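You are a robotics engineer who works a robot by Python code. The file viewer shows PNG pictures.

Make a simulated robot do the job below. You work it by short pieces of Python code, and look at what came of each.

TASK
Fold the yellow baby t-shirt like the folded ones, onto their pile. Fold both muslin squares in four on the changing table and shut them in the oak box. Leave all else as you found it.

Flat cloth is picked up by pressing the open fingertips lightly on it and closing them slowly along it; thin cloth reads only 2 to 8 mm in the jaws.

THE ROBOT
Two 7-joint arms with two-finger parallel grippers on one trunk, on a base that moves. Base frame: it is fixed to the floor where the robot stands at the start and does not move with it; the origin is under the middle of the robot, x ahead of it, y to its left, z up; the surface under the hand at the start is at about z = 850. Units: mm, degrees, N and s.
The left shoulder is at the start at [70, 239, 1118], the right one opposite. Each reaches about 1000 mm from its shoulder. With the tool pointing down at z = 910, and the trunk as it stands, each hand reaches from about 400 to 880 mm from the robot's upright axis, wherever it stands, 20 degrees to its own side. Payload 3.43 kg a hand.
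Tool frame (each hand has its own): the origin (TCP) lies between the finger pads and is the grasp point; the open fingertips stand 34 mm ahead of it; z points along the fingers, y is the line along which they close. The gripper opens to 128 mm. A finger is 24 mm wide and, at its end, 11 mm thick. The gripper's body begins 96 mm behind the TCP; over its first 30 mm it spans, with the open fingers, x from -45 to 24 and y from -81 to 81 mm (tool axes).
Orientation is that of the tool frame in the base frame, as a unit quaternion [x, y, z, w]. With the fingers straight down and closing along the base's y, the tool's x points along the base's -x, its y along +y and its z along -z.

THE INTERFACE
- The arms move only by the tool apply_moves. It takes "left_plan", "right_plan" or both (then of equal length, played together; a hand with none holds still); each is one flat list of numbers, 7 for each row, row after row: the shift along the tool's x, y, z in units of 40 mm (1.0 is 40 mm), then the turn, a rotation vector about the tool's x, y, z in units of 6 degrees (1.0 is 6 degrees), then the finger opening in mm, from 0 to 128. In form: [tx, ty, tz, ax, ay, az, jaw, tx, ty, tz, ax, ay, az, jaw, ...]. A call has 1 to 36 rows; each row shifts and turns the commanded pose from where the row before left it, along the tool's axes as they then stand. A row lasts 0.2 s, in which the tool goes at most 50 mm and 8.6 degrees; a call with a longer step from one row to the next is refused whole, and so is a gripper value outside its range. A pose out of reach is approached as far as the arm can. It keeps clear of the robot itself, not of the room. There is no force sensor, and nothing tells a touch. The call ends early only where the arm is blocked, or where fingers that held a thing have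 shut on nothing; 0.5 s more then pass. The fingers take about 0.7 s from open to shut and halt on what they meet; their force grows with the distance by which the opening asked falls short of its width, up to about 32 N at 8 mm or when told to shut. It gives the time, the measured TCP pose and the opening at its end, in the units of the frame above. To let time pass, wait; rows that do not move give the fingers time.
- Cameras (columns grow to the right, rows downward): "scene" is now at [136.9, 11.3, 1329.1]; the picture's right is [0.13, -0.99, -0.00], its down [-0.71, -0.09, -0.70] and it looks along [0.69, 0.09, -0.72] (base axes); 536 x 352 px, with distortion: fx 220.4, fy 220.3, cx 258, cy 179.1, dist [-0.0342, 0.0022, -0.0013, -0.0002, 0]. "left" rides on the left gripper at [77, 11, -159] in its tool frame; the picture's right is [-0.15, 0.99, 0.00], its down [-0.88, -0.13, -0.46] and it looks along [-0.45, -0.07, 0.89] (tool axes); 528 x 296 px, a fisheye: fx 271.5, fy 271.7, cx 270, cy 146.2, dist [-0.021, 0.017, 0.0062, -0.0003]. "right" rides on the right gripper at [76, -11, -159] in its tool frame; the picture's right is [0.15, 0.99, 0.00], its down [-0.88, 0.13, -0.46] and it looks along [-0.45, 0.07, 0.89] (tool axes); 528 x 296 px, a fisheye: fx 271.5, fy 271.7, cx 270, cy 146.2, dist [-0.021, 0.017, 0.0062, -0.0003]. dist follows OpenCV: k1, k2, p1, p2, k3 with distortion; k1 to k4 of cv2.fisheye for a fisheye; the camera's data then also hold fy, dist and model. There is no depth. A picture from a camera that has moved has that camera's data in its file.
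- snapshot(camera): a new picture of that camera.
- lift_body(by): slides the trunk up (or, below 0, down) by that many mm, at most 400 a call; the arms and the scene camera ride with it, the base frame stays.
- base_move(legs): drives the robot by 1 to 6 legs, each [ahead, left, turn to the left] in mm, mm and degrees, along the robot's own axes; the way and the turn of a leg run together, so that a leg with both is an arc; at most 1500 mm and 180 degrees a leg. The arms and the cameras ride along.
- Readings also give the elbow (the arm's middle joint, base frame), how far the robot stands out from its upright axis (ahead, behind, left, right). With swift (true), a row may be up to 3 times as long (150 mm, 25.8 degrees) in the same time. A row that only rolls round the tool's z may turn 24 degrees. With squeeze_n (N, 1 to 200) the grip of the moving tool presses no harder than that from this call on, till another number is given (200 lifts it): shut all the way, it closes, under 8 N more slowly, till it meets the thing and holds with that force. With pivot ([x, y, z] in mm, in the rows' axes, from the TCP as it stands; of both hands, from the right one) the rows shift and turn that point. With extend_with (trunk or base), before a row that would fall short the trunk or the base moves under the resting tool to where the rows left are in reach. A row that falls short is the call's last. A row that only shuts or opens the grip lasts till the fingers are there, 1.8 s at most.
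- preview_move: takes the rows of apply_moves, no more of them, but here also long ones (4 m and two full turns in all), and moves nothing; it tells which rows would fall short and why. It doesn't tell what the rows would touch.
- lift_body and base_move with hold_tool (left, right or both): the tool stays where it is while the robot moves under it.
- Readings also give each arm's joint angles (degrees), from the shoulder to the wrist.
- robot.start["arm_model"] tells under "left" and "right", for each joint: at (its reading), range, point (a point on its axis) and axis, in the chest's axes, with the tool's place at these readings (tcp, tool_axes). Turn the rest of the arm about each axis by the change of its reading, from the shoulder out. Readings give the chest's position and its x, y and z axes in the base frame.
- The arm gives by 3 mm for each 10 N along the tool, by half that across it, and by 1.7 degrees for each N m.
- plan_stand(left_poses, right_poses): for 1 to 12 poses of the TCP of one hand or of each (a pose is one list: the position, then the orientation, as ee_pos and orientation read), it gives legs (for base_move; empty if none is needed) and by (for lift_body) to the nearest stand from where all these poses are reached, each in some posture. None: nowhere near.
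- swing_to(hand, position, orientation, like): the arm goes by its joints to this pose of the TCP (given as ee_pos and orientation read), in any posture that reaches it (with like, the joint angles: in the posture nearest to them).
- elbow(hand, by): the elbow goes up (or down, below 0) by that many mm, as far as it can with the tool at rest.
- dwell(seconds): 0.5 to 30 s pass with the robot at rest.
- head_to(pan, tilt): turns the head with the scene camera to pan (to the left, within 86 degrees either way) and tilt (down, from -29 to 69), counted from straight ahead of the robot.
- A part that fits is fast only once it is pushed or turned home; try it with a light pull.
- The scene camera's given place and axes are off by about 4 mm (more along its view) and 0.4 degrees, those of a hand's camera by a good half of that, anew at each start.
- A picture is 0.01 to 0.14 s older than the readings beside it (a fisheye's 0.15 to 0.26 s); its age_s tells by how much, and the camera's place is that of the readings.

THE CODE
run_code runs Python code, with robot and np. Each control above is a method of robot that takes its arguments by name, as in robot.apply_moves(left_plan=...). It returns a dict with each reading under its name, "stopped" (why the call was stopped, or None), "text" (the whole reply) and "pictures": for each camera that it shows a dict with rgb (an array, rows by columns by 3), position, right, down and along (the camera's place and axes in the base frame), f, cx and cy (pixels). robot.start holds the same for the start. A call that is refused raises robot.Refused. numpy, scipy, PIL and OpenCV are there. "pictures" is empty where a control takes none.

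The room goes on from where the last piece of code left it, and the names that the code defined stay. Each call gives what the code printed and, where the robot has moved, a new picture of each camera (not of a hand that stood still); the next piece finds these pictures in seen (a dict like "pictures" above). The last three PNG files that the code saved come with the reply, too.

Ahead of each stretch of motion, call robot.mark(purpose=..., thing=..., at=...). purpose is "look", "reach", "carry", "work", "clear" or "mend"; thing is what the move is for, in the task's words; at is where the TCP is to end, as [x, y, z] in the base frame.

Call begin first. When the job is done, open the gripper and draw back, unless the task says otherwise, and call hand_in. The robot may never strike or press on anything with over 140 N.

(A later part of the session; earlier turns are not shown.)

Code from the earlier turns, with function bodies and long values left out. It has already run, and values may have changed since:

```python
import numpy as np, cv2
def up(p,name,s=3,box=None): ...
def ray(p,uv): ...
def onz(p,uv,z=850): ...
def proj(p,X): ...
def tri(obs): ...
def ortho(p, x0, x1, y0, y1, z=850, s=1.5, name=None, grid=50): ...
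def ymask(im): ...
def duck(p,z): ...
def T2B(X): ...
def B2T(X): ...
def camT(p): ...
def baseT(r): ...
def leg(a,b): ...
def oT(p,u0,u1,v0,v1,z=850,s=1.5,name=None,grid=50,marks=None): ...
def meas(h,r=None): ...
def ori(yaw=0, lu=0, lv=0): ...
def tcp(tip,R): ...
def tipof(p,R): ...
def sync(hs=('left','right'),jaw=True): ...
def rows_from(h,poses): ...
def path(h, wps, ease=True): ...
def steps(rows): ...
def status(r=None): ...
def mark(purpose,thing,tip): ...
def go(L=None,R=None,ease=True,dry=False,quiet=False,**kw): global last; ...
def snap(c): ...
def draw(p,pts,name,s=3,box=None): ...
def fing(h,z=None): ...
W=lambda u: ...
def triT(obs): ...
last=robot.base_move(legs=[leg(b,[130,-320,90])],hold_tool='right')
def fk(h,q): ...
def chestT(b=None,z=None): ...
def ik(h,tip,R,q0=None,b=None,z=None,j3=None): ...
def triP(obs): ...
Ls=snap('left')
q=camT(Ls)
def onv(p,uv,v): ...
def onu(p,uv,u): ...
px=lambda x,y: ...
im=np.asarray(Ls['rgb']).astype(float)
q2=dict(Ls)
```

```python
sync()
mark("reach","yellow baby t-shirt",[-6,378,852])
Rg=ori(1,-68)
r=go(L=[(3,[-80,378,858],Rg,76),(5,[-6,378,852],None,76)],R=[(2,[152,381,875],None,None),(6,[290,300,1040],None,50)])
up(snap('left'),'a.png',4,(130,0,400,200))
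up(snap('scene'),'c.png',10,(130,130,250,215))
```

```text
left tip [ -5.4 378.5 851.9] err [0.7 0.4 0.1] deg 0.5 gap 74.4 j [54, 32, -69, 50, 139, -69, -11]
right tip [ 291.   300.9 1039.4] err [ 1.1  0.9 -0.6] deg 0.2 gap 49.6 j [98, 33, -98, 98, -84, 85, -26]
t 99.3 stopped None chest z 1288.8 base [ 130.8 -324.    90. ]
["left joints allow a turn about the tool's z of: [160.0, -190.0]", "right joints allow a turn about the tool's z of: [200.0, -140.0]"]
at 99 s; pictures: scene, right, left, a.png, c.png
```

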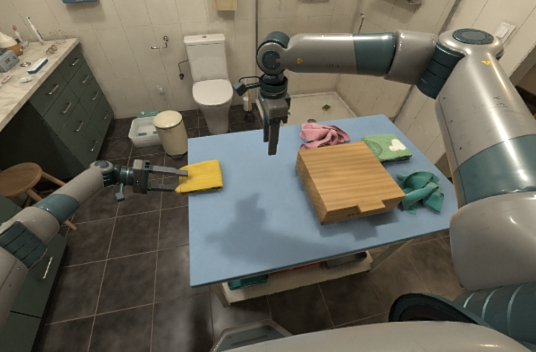

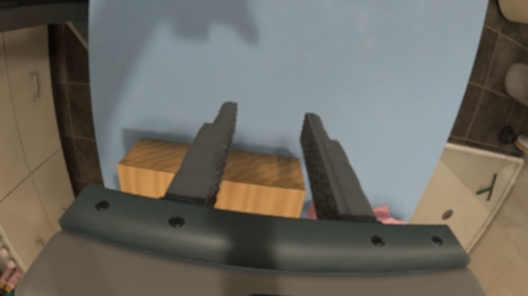

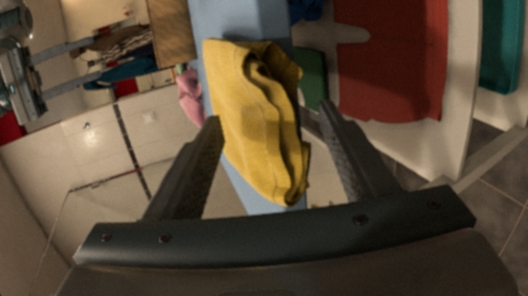

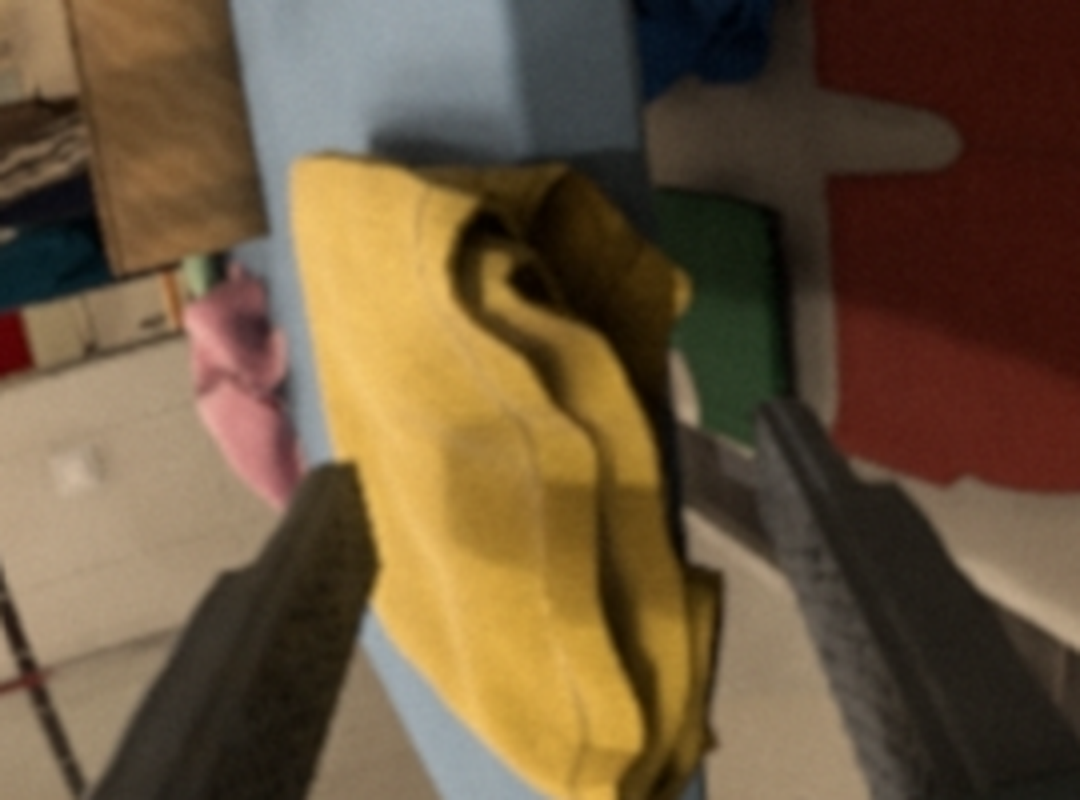

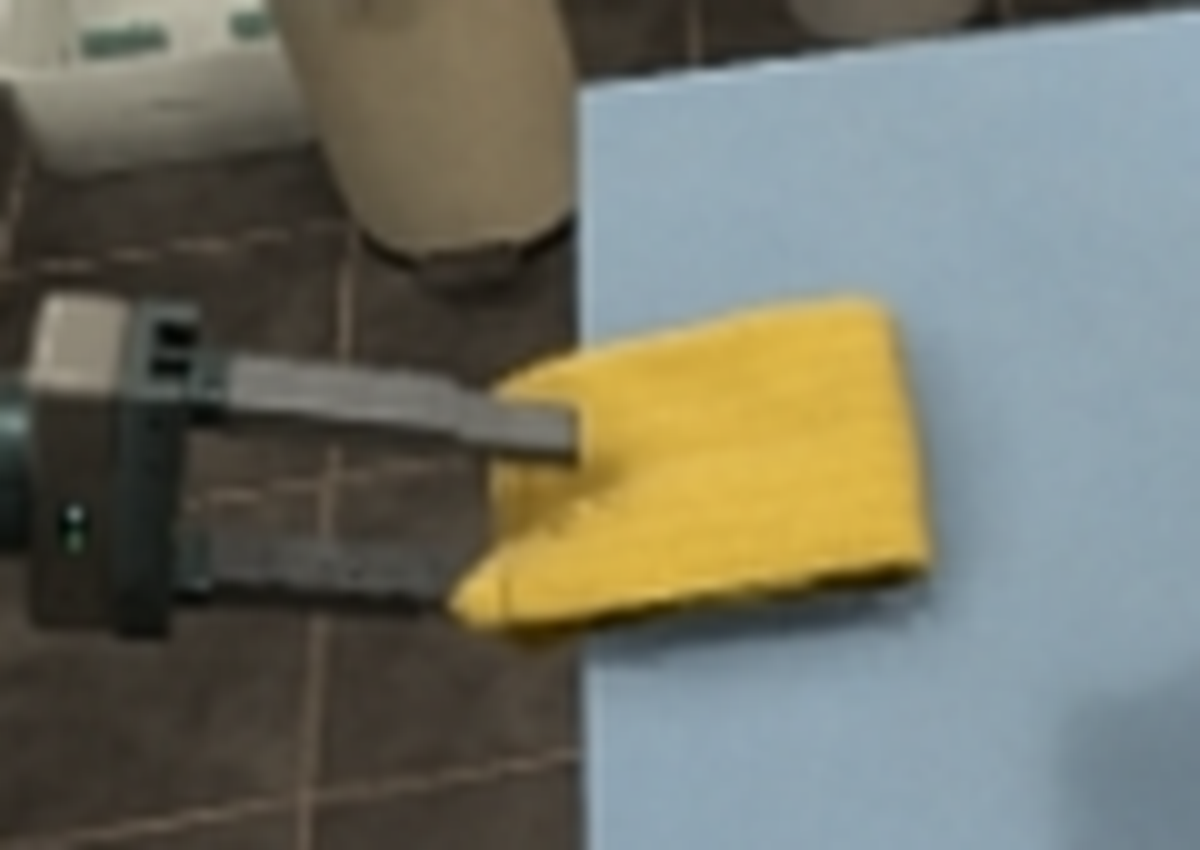

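```python
r=go(L=[(3,[-5,378,852],None,20),(2,[-4.5,378,852.5],None,0),(2,None,None,0)])
up(snap('left'),'a.png',4,(130,0,400,220))
up(snap('scene'),'c.png',10,(130,130,250,215))
```

```text
left tip [ -3.7 378.2 854. ] err [0.8 0.  1.5] deg 0.4 gap 3.3 j [54, 32, -68, 50, 139, -68, -11]
right tip [ 290.7  300.7 1039.7] err [ 0.7  0.7 -0.3] deg 0.1 gap 49.6 j [98, 33, -98, 98, -84, 85, -26]
t 102.1 stopped None chest z 1288.9 base [ 130.8 -323.9   90. ]
["left joints allow a turn about the tool's z of: [160.0, -190.0]"]
at 102 s; pictures: scene, left, a.png, c.png
```

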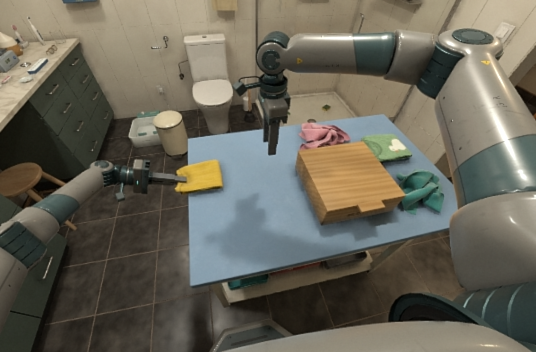

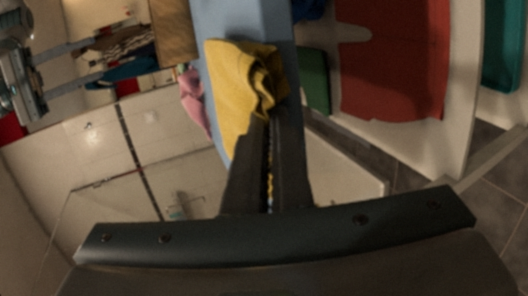

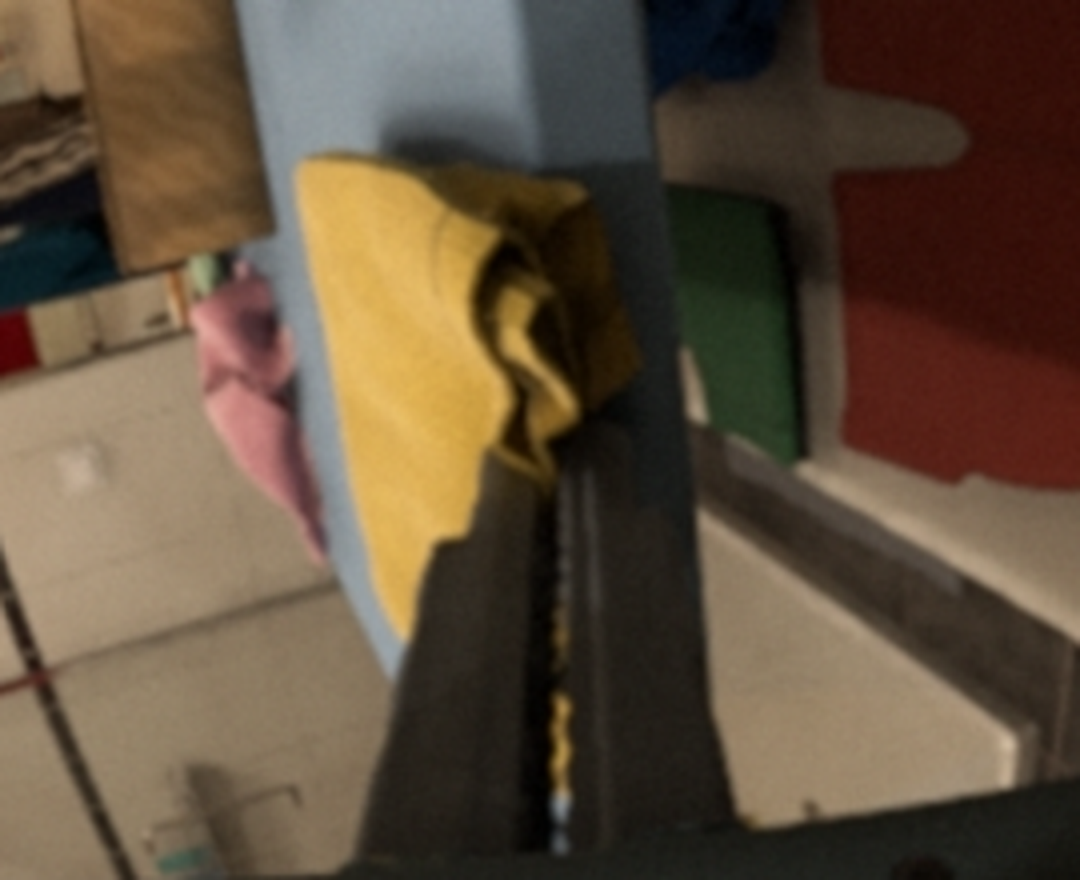

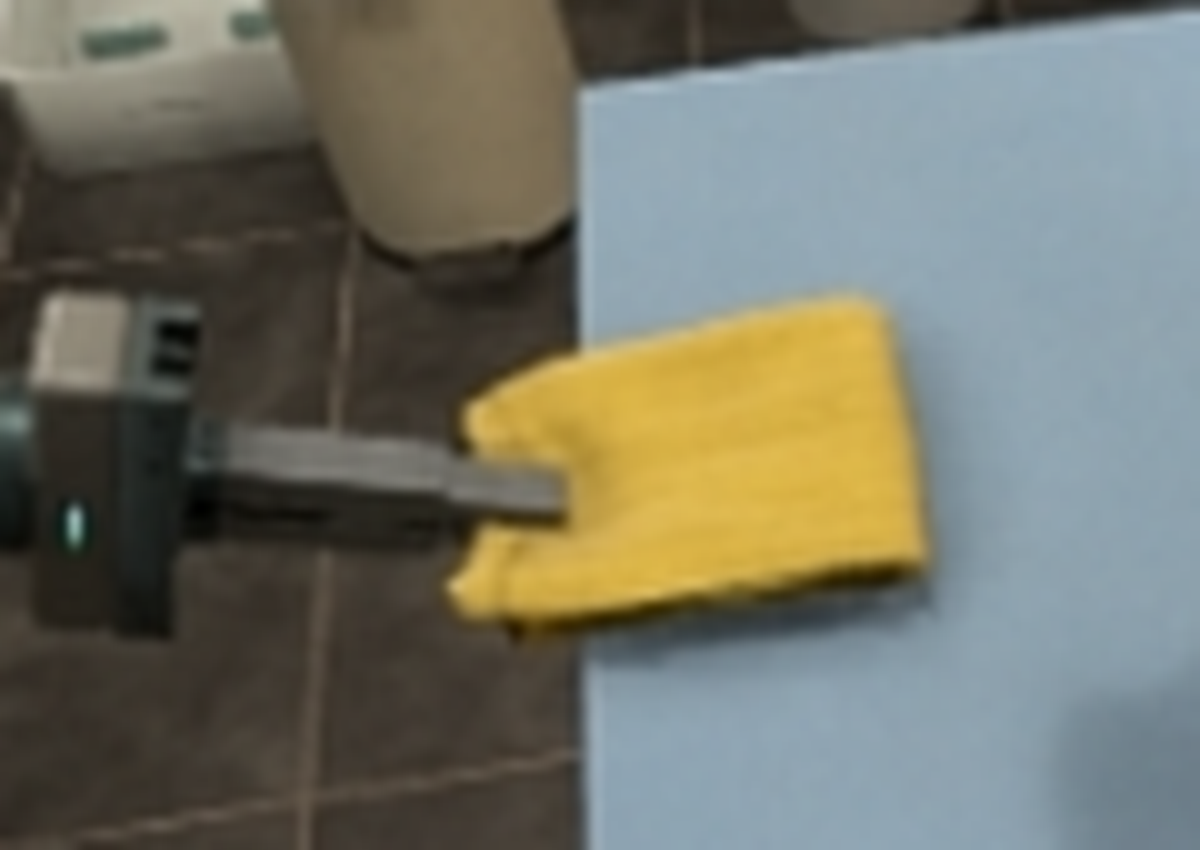

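```python
mark("carry","yellow baby t-shirt",[90,378,1030])
r=go(L=[(4,[4,378,892],ori(1,-62),0)])
def gam(p,g=0.6):
    q=dict(p); q['rgb']=(255*(np.asarray(p['rgb'])/255.)**g).astype(np.uint8); return q
up(gam(snap('left')),'a.png',5,(170,0,380,200))
up(snap('scene'),'c.png',10,(130,130,250,215))
```

```text
left tip [  5.  378.  892.1] err [ 1.  -0.2  0. ] deg 0.4 gap 3.3 j [60, 37, -74, 62, 135, -62, -1]
right tip [ 290.7  300.9 1039.8] err [ 0.8  0.9 -0.2] deg 0.1 gap 49.6 j [98, 33, -98, 98, -84, 85, -26]
t 103.4 stopped None chest z 1288.3 base [ 130.8 -324.    90. ]
["left joints allow a turn about the tool's z of: [180.0, -180.0]"]
at 103 s; pictures: scene, left, a.png, c.png
```

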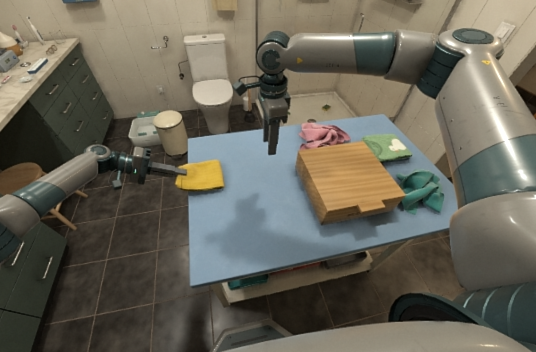

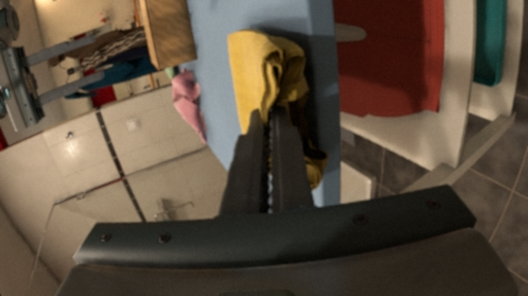

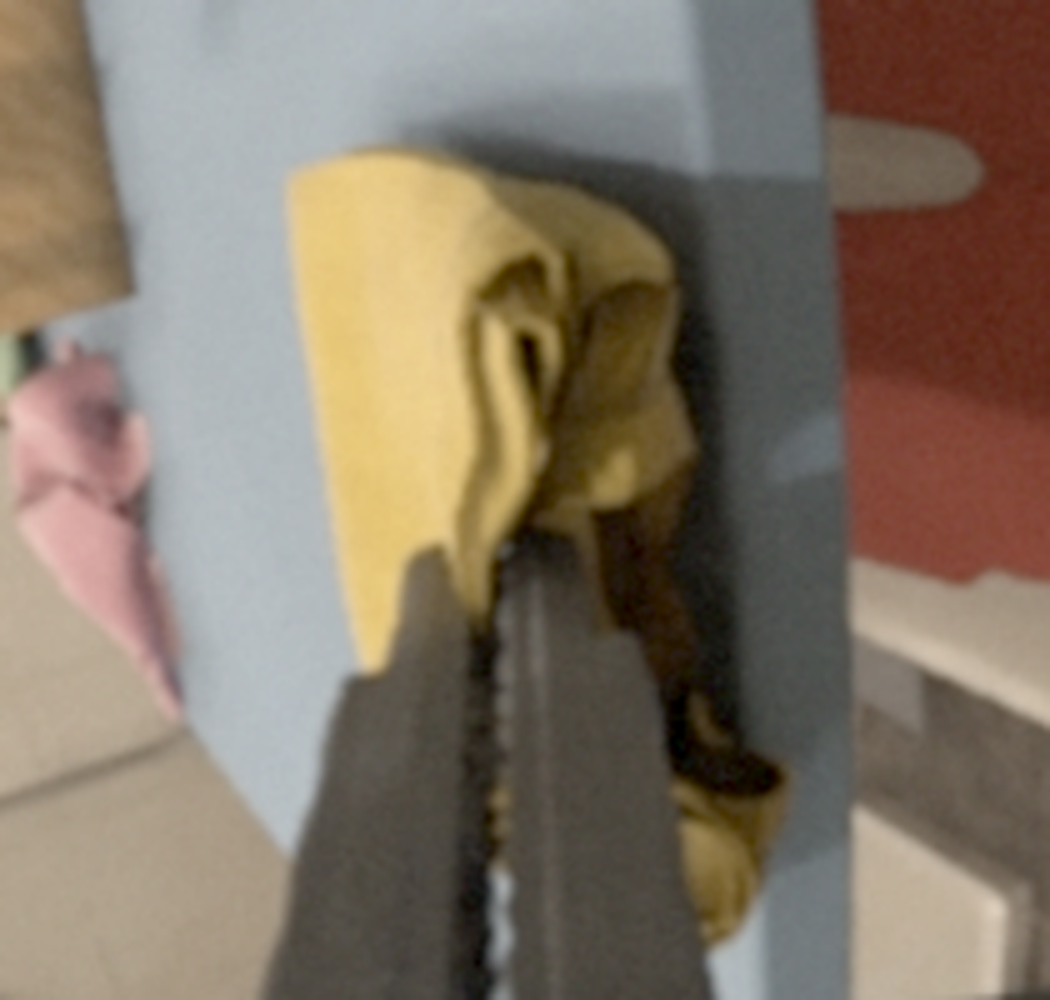

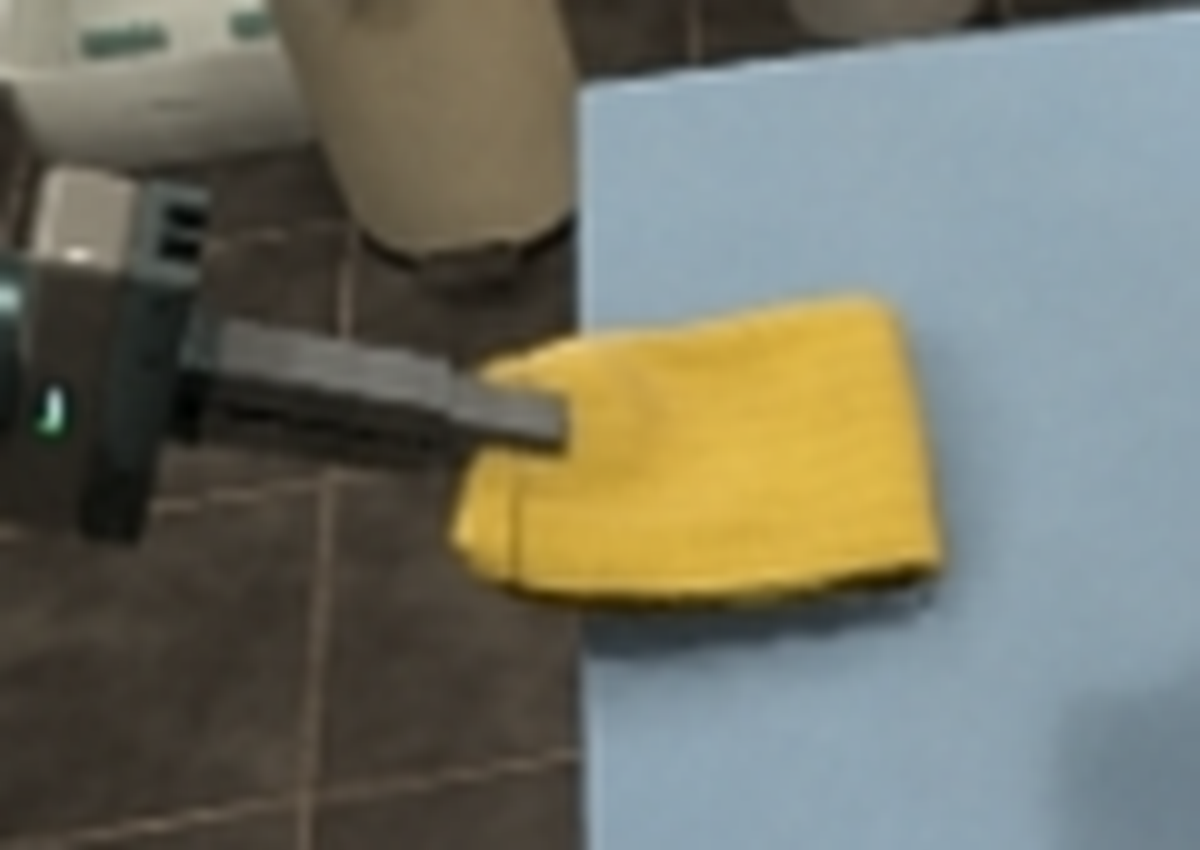

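```python
r=go(L=[(5,[50,378,960],ori(-5,-32),0),(6,[105,370,1012],ori(-35,0),0)])
up(gam(snap('left')),'a.png',5,(170,0,380,200))
up(gam(snap('scene')),'c.png',10,(150,90,270,200))
up(snap('right'),'b.png',2)
```

```text
left tip [ 107.4  370.1 1011.8] err [ 2.5  0.2 -0.2] deg 0.3 gap 3.3 j [97, 12, -104, 74, 100, -80, 25]
right tip [ 291.2  301.  1039.6] err [ 1.4  1.1 -0.4] deg 0.3 gap 49.6 j [99, 33, -100, 98, -84, 84, -26]
t 106.3 stopped None chest z 1288.9 base [ 130.8 -324.    90. ]
["left joints allow a turn about the tool's z of: [190.0, -150.0]"]
at 108 s; pictures: scene, left, a.png, c.png, b.png
```

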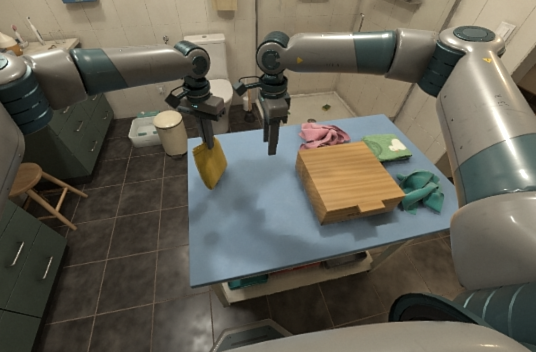

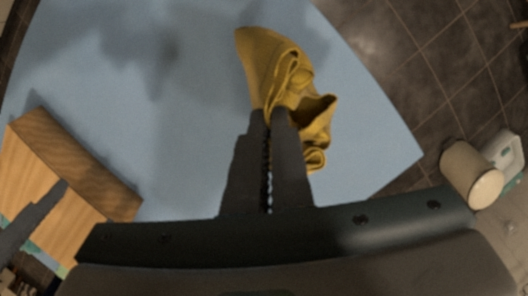

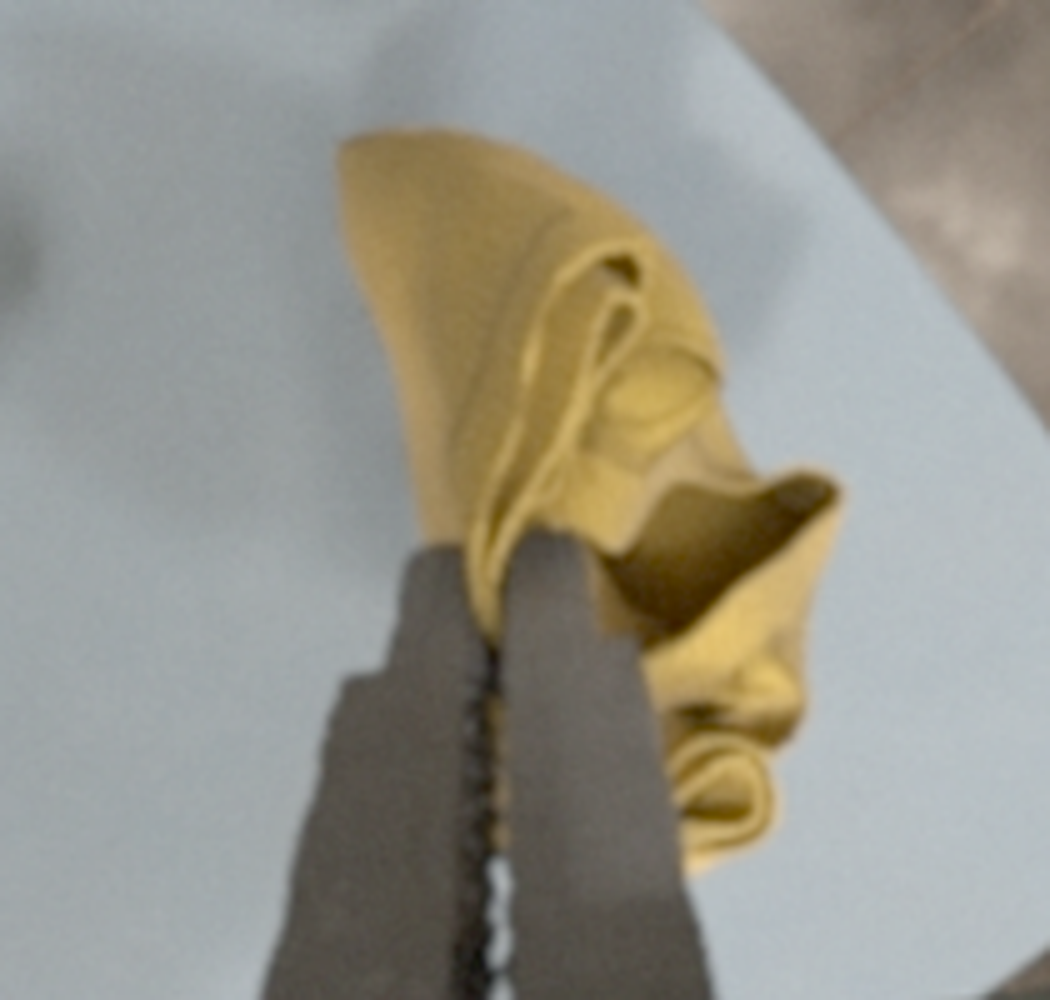

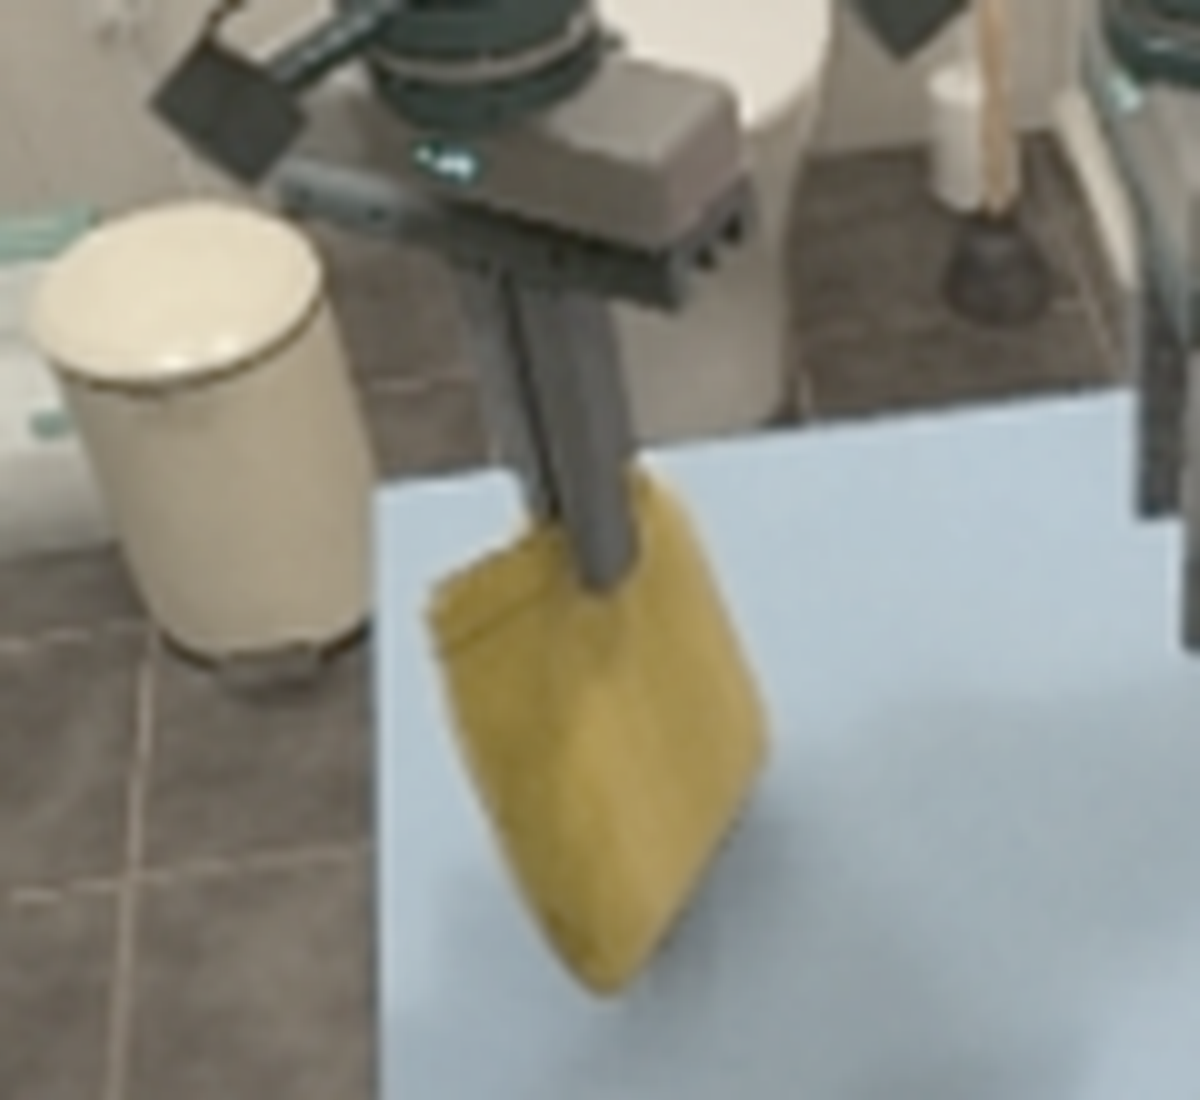

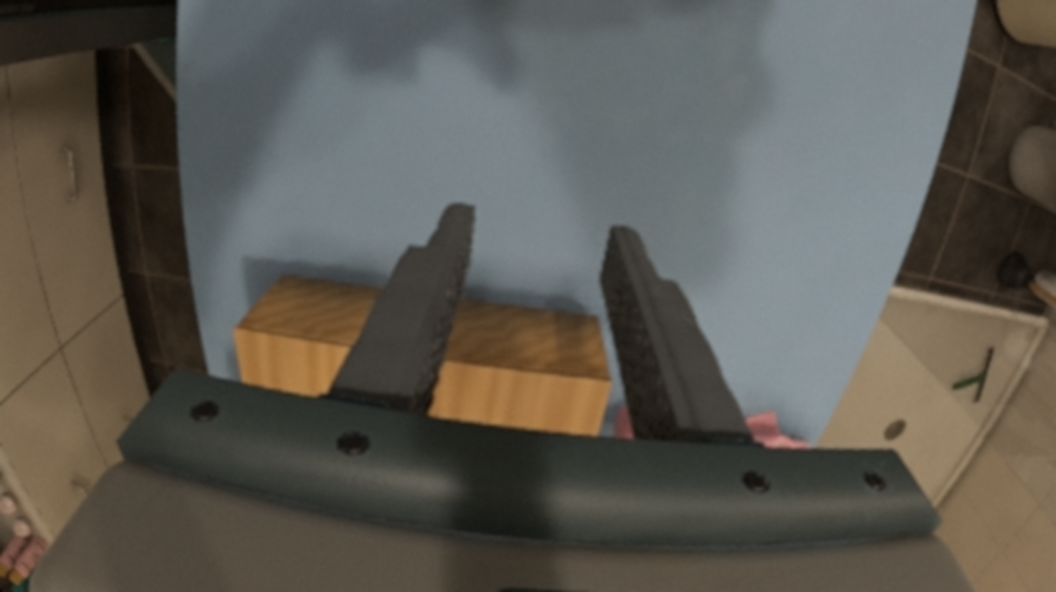

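```python
def avg(c,n=4):
    ps=[snap(c) for _ in range(n)]; q=dict(ps[0]); q['rgb']=np.mean([np.asarray(p['rgb'],float) for p in ps],0); return q
def sharp(p,g=0.7,a=1.2,sig=1.2):
    im=np.asarray(p['rgb'],np.float32); im=im+a*(im-cv2.GaussianBlur(im,(0,0),sig)); q=dict(p); q['rgb']=(255*(np.clip(im,0,255)/255.)**g).astype(np.uint8); return q
La=avg('left',5)
up(sharp(La),'a.png',8,(225,15,355,185))
print(onz(camT(La),[(338,98),(313,75),(292,108),(322,136),(316,158),(297,50),(238,30)],1020).round(0))
```

```text
[[  57.  387. 1020.]
 [  60.  362. 1020.]
 [  87.  370. 1020.]
 [  85.  403. 1020.]
 [ 101.  415. 1020.]
 [  57.  341. 1020.]
 [  76.  304. 1020.]]
at 109 s; pictures: a.png
```

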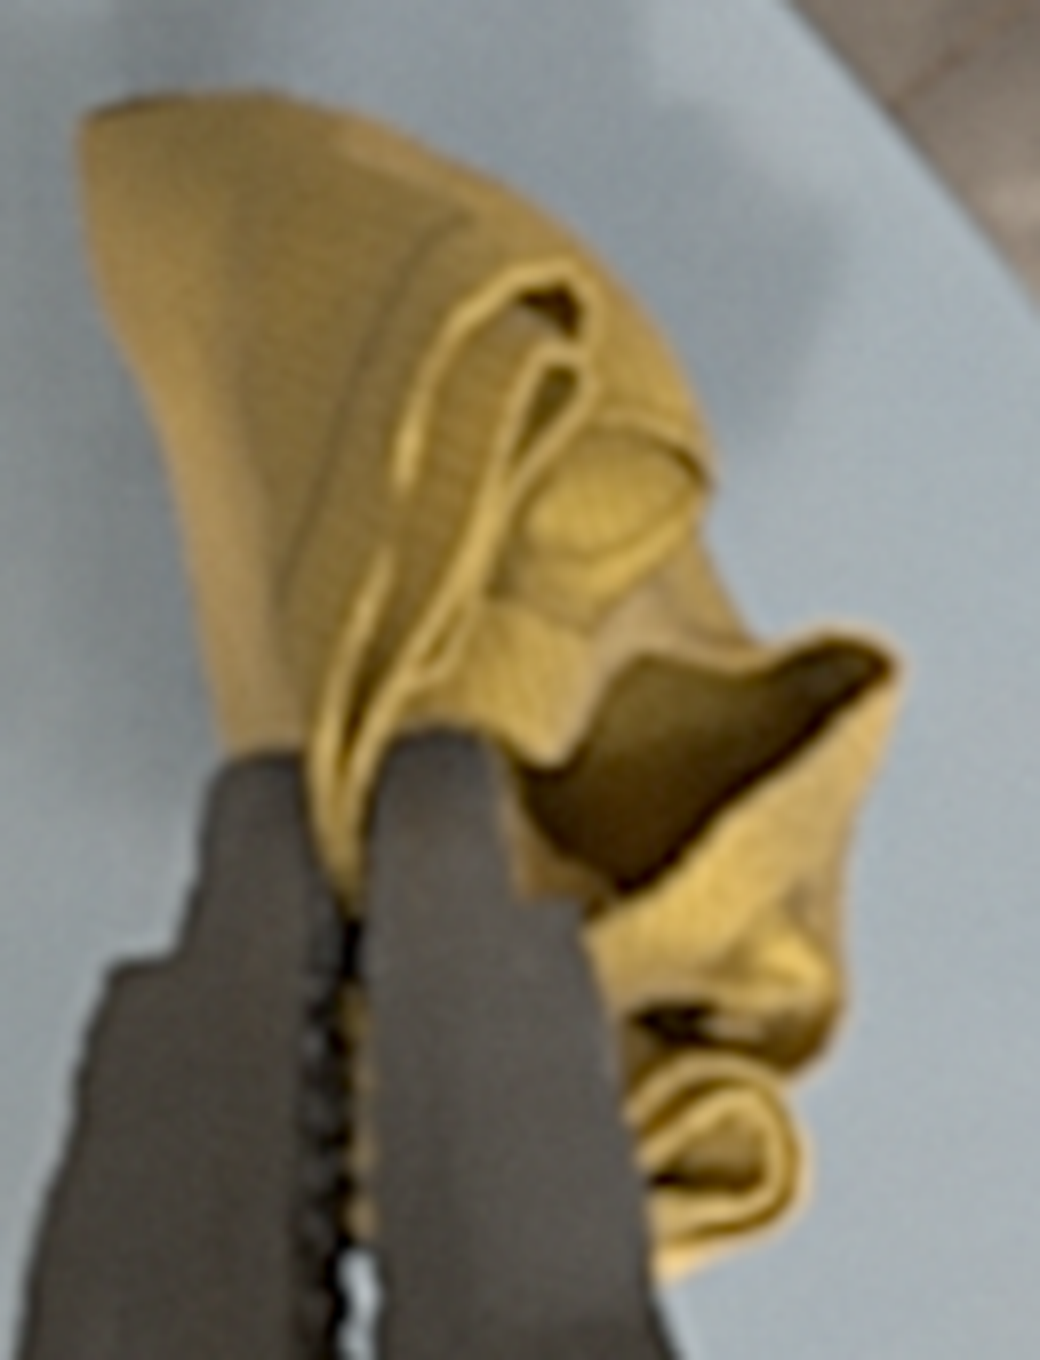

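```python
mark("carry","yellow baby t-shirt",[900,385,1110])
r=go(L=[(22,[300,383,1105],ori(-180,0),0)],R=[(12,[620,170,1090],ori(-90),50)])
up(sharp(snap('left')),'a.png',5,(170,0,380,200))
up(sharp(snap('scene')),'c.png',10,(220,60,340,190))
```

```text
left tip [ 301.8  383.1 1103.8] err [ 2.   0.  -1.2] deg 0.4 gap 3.3 j [98, -19, -91, 30, 97, -95, -130]
right tip [ 621.1  171.  1088.7] err [ 1.2  1.2 -1.3] deg 0.4 gap 49.6 j [108, 77, -99, 111, -83, 96, -56]
t 114.5 stopped None chest z 1288.4 base [ 130.8 -324.    90. ]
["left joints allow a turn about the tool's z of: [40.0, -300.0]", "right joints allow a turn about the tool's z of: [220.0, -110.0]"]
at 116 s; pictures: scene, right, left, a.png, c.png
```

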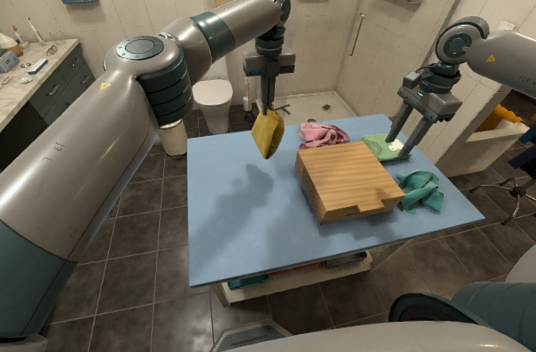

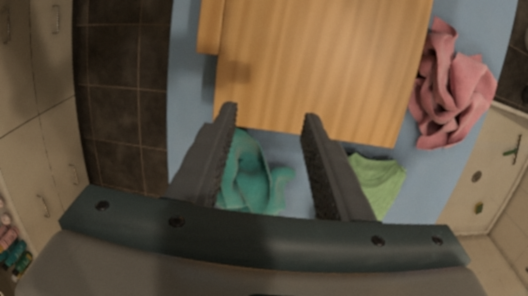

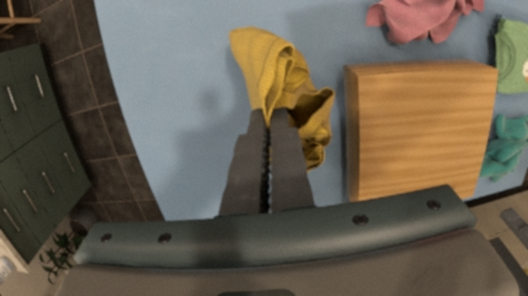

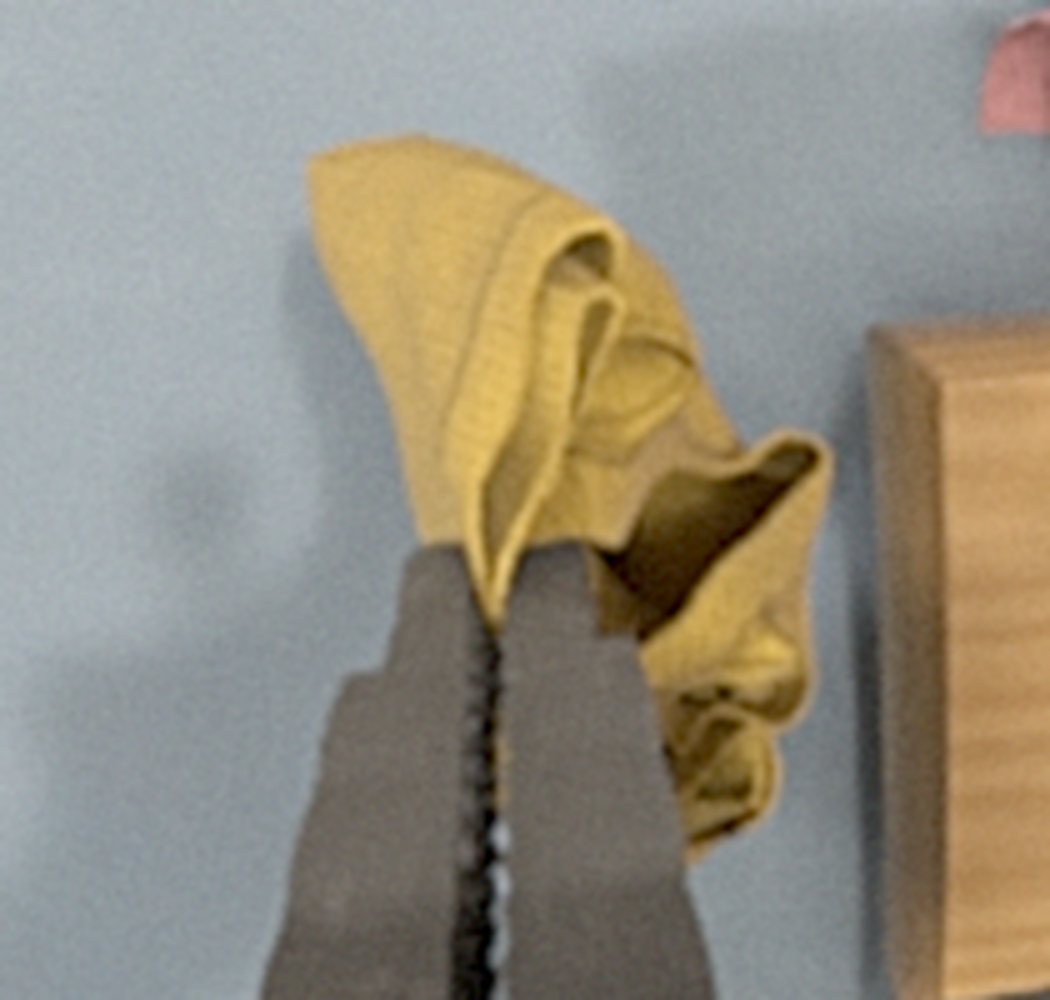

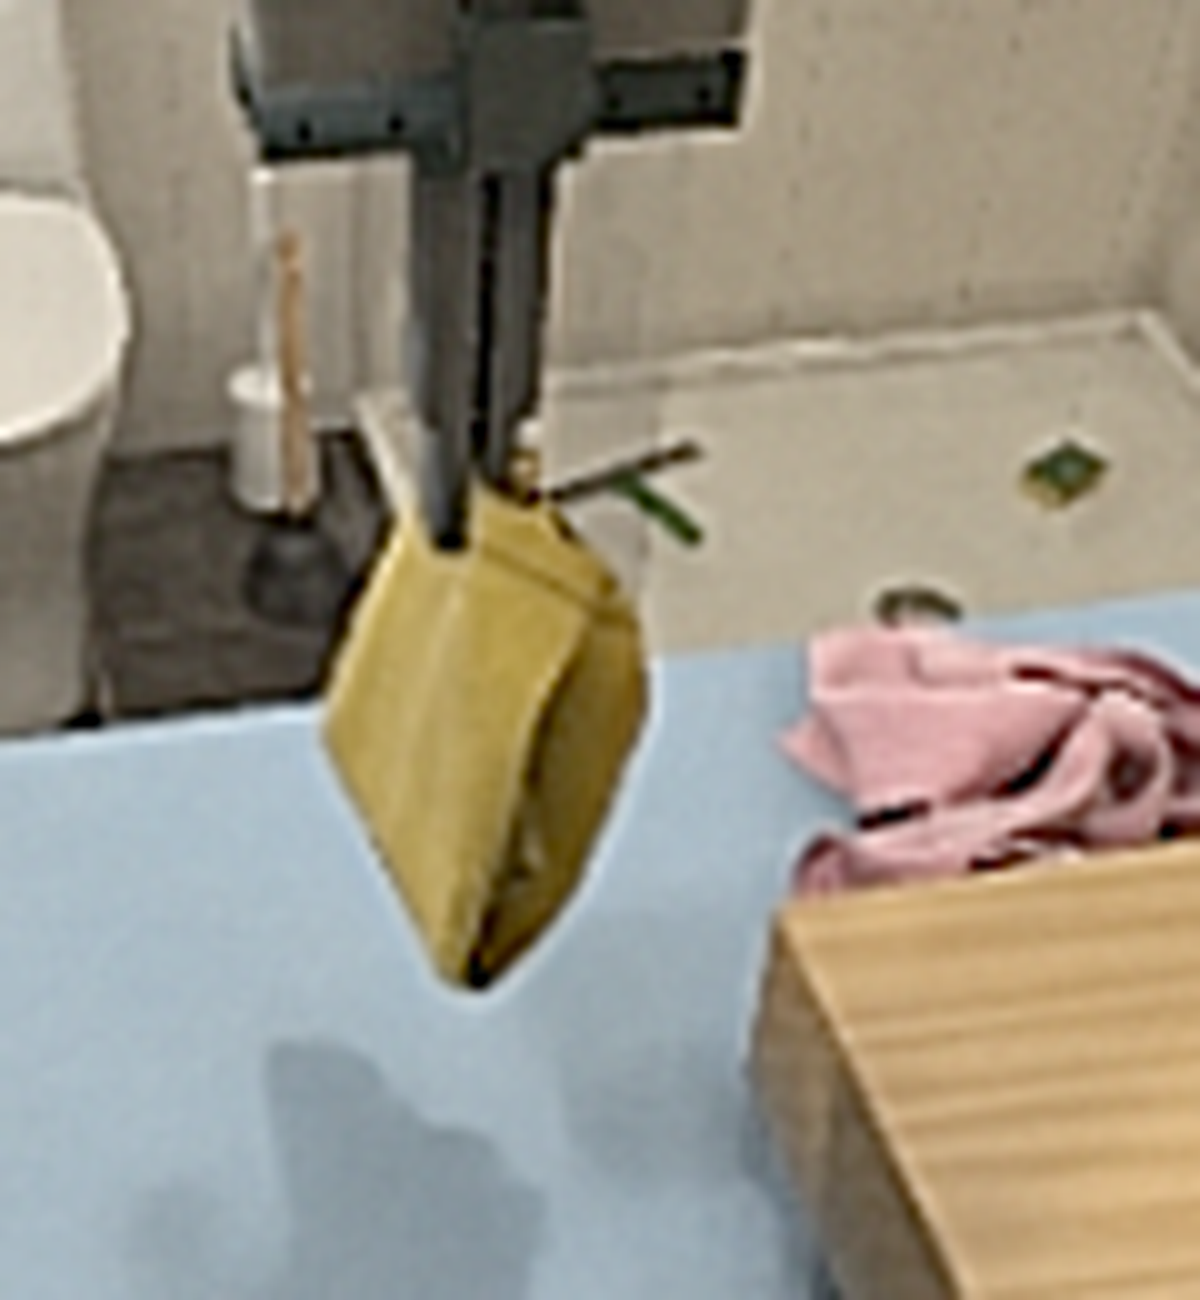

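```python
b=baseT(last)
last=robot.base_move(legs=[leg(b,[720,-330,90])]); sync(); status()
s=avg('scene',3); S6=s
oT(s,600,1050,200,600,z=877,s=2.6,name='a.png',grid=25)
up(sharp(snap('left')),'b.png',2.5)
```

```text
left tip [ 901.8  375.1 1103.8] err [0. 0. 0.] deg 0.0 gap 3.3 j [98, -19, -91, 31, 97, -95, -130]
right tip [1220.3  162.6 1087.6] err [0. 0. 0.] deg 0.0 gap 49.6 j [108, 77, -99, 111, -83, 96, -56]
t 119.5 stopped None chest z 1288.3 base [ 728.7 -331.2   90. ]
at 121 s; pictures: scene, right, left, a.png, b.png
```

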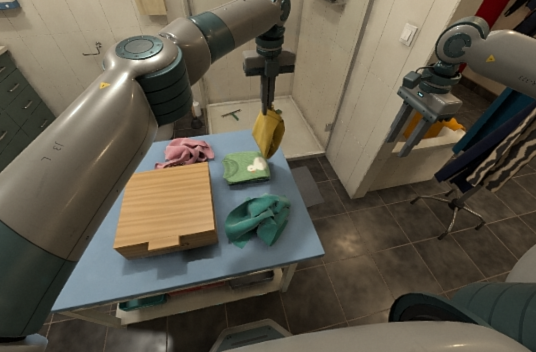

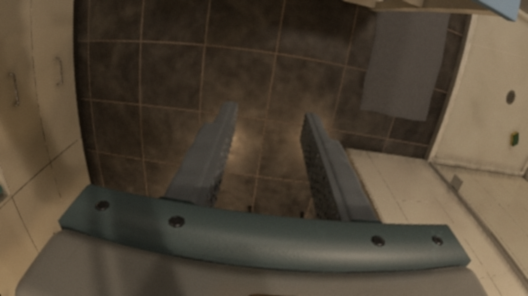

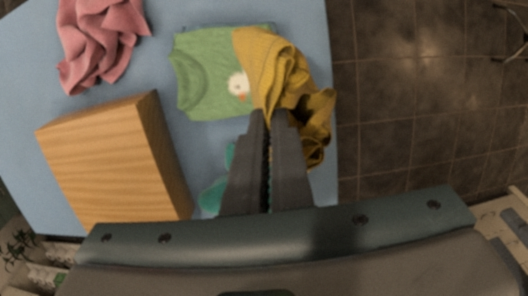

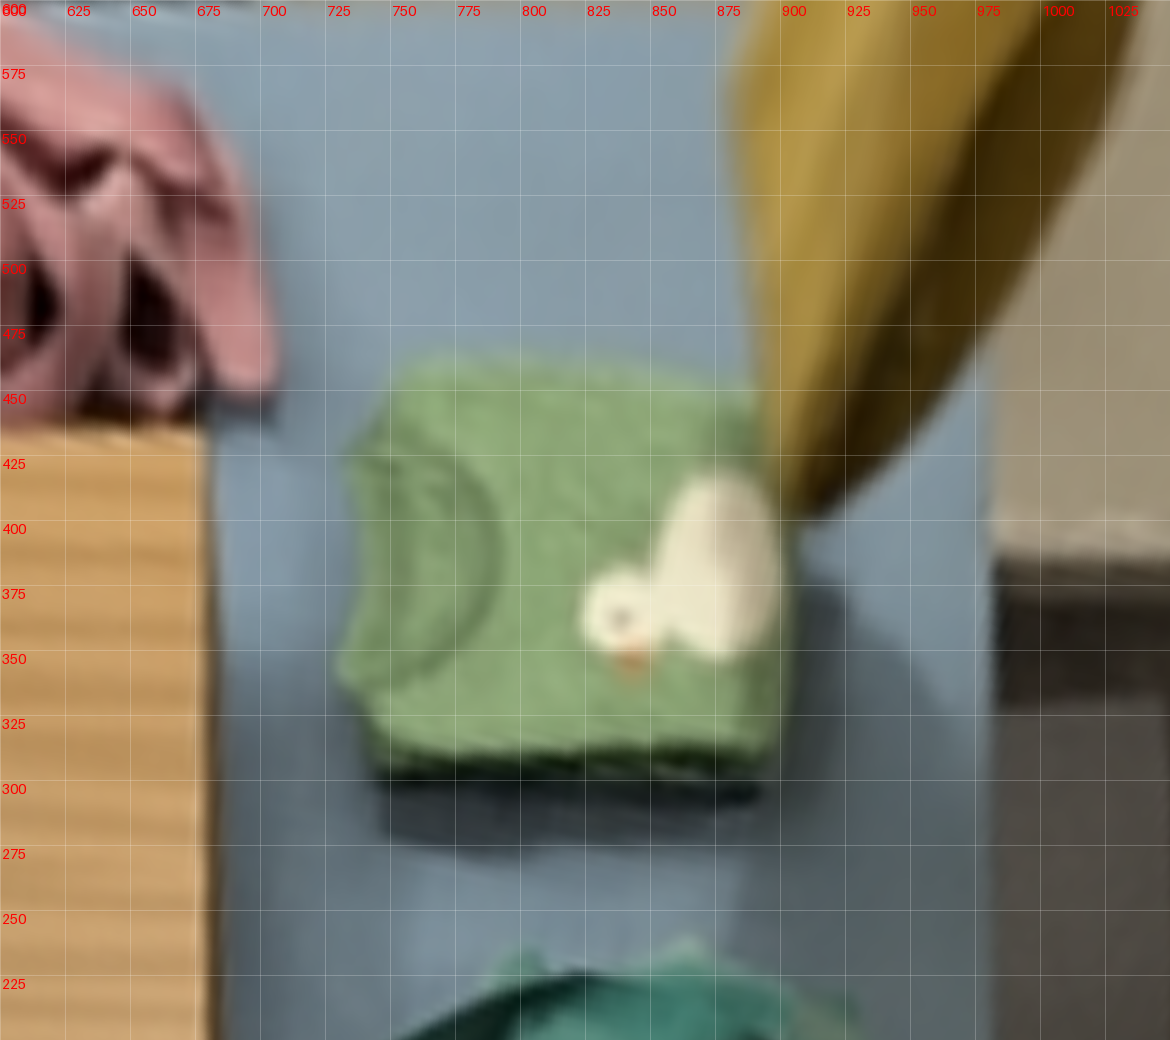

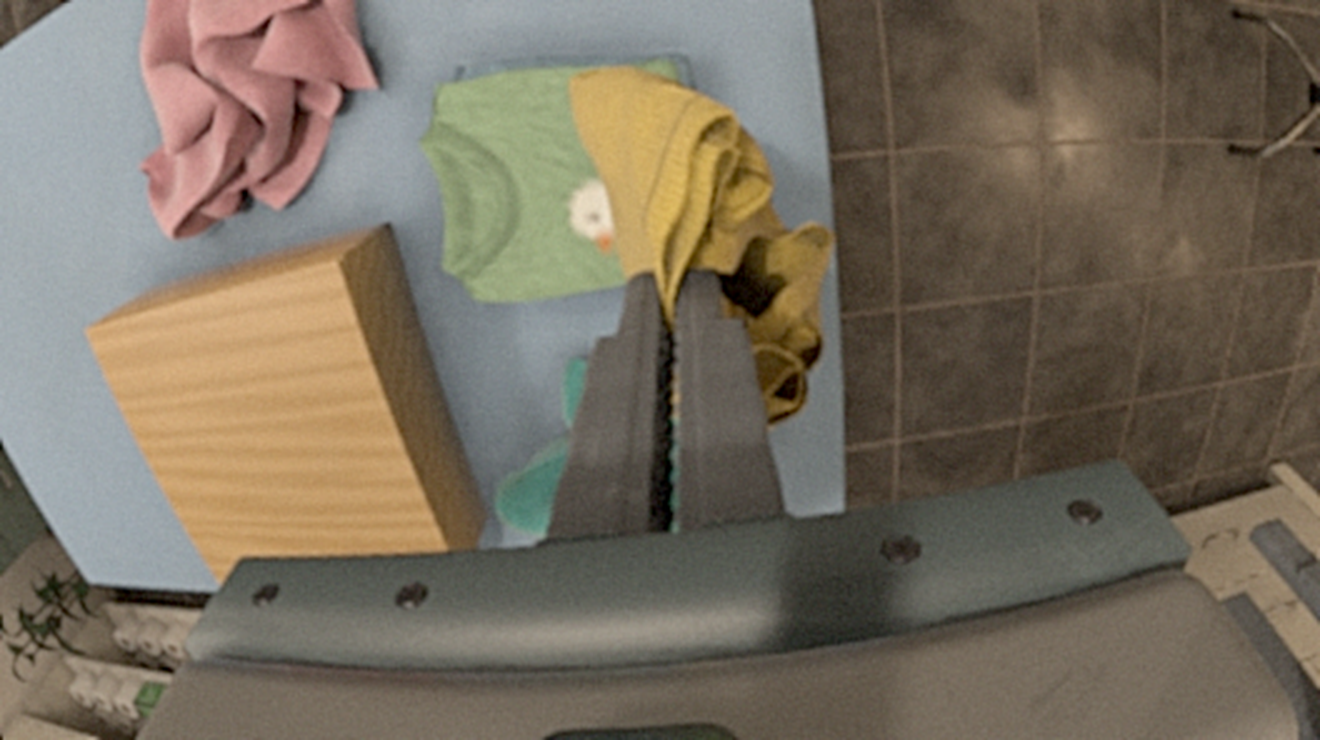

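```python
mark("carry","yellow baby t-shirt",[776,385,894])
W=[(6,[919,385,1012],ori(-180,-3),0),(4,[878,385,996],ori(-180,-14),0),(4,[822,385,962],ori(-180,-26),0),(3,[790,385,925],ori(-180,-33),0),(3,[776,385,896],ori(-180,-35),0)]
pv=go(L=W,dry=True)
if 'every row' in pv['text']:
    r=go(L=W)
    s=avg('scene',2); oT(s,650,1000,250,550,z=893,s=3.2,name='a.png',grid=25)
    up(sharp(snap('left')),'b.png',2.5)
```

```text
[(np.float64(21.7), np.float64(3.0), 20)] 1.0
every row is in reach
left tip [774.2 383.2 897.8] err [-2.  -1.9  1.6] deg 0.5 gap 3.3 j [71, 19, -81, 68, 98, -60, -139]
right tip [1218.5  161.9 1088.5] err [-1.9 -0.6  0.9] deg 0.1 gap 49.6 j [108, 77, -99, 111, -83, 96, -56]
t 126.1 stopped None chest z 1289.1 base [ 724.2 -327.    89.6]
["left joints allow a turn about the tool's z of: [30.0, -340.0]"]
at 127 s; pictures: scene, left, a.png, b.png
```

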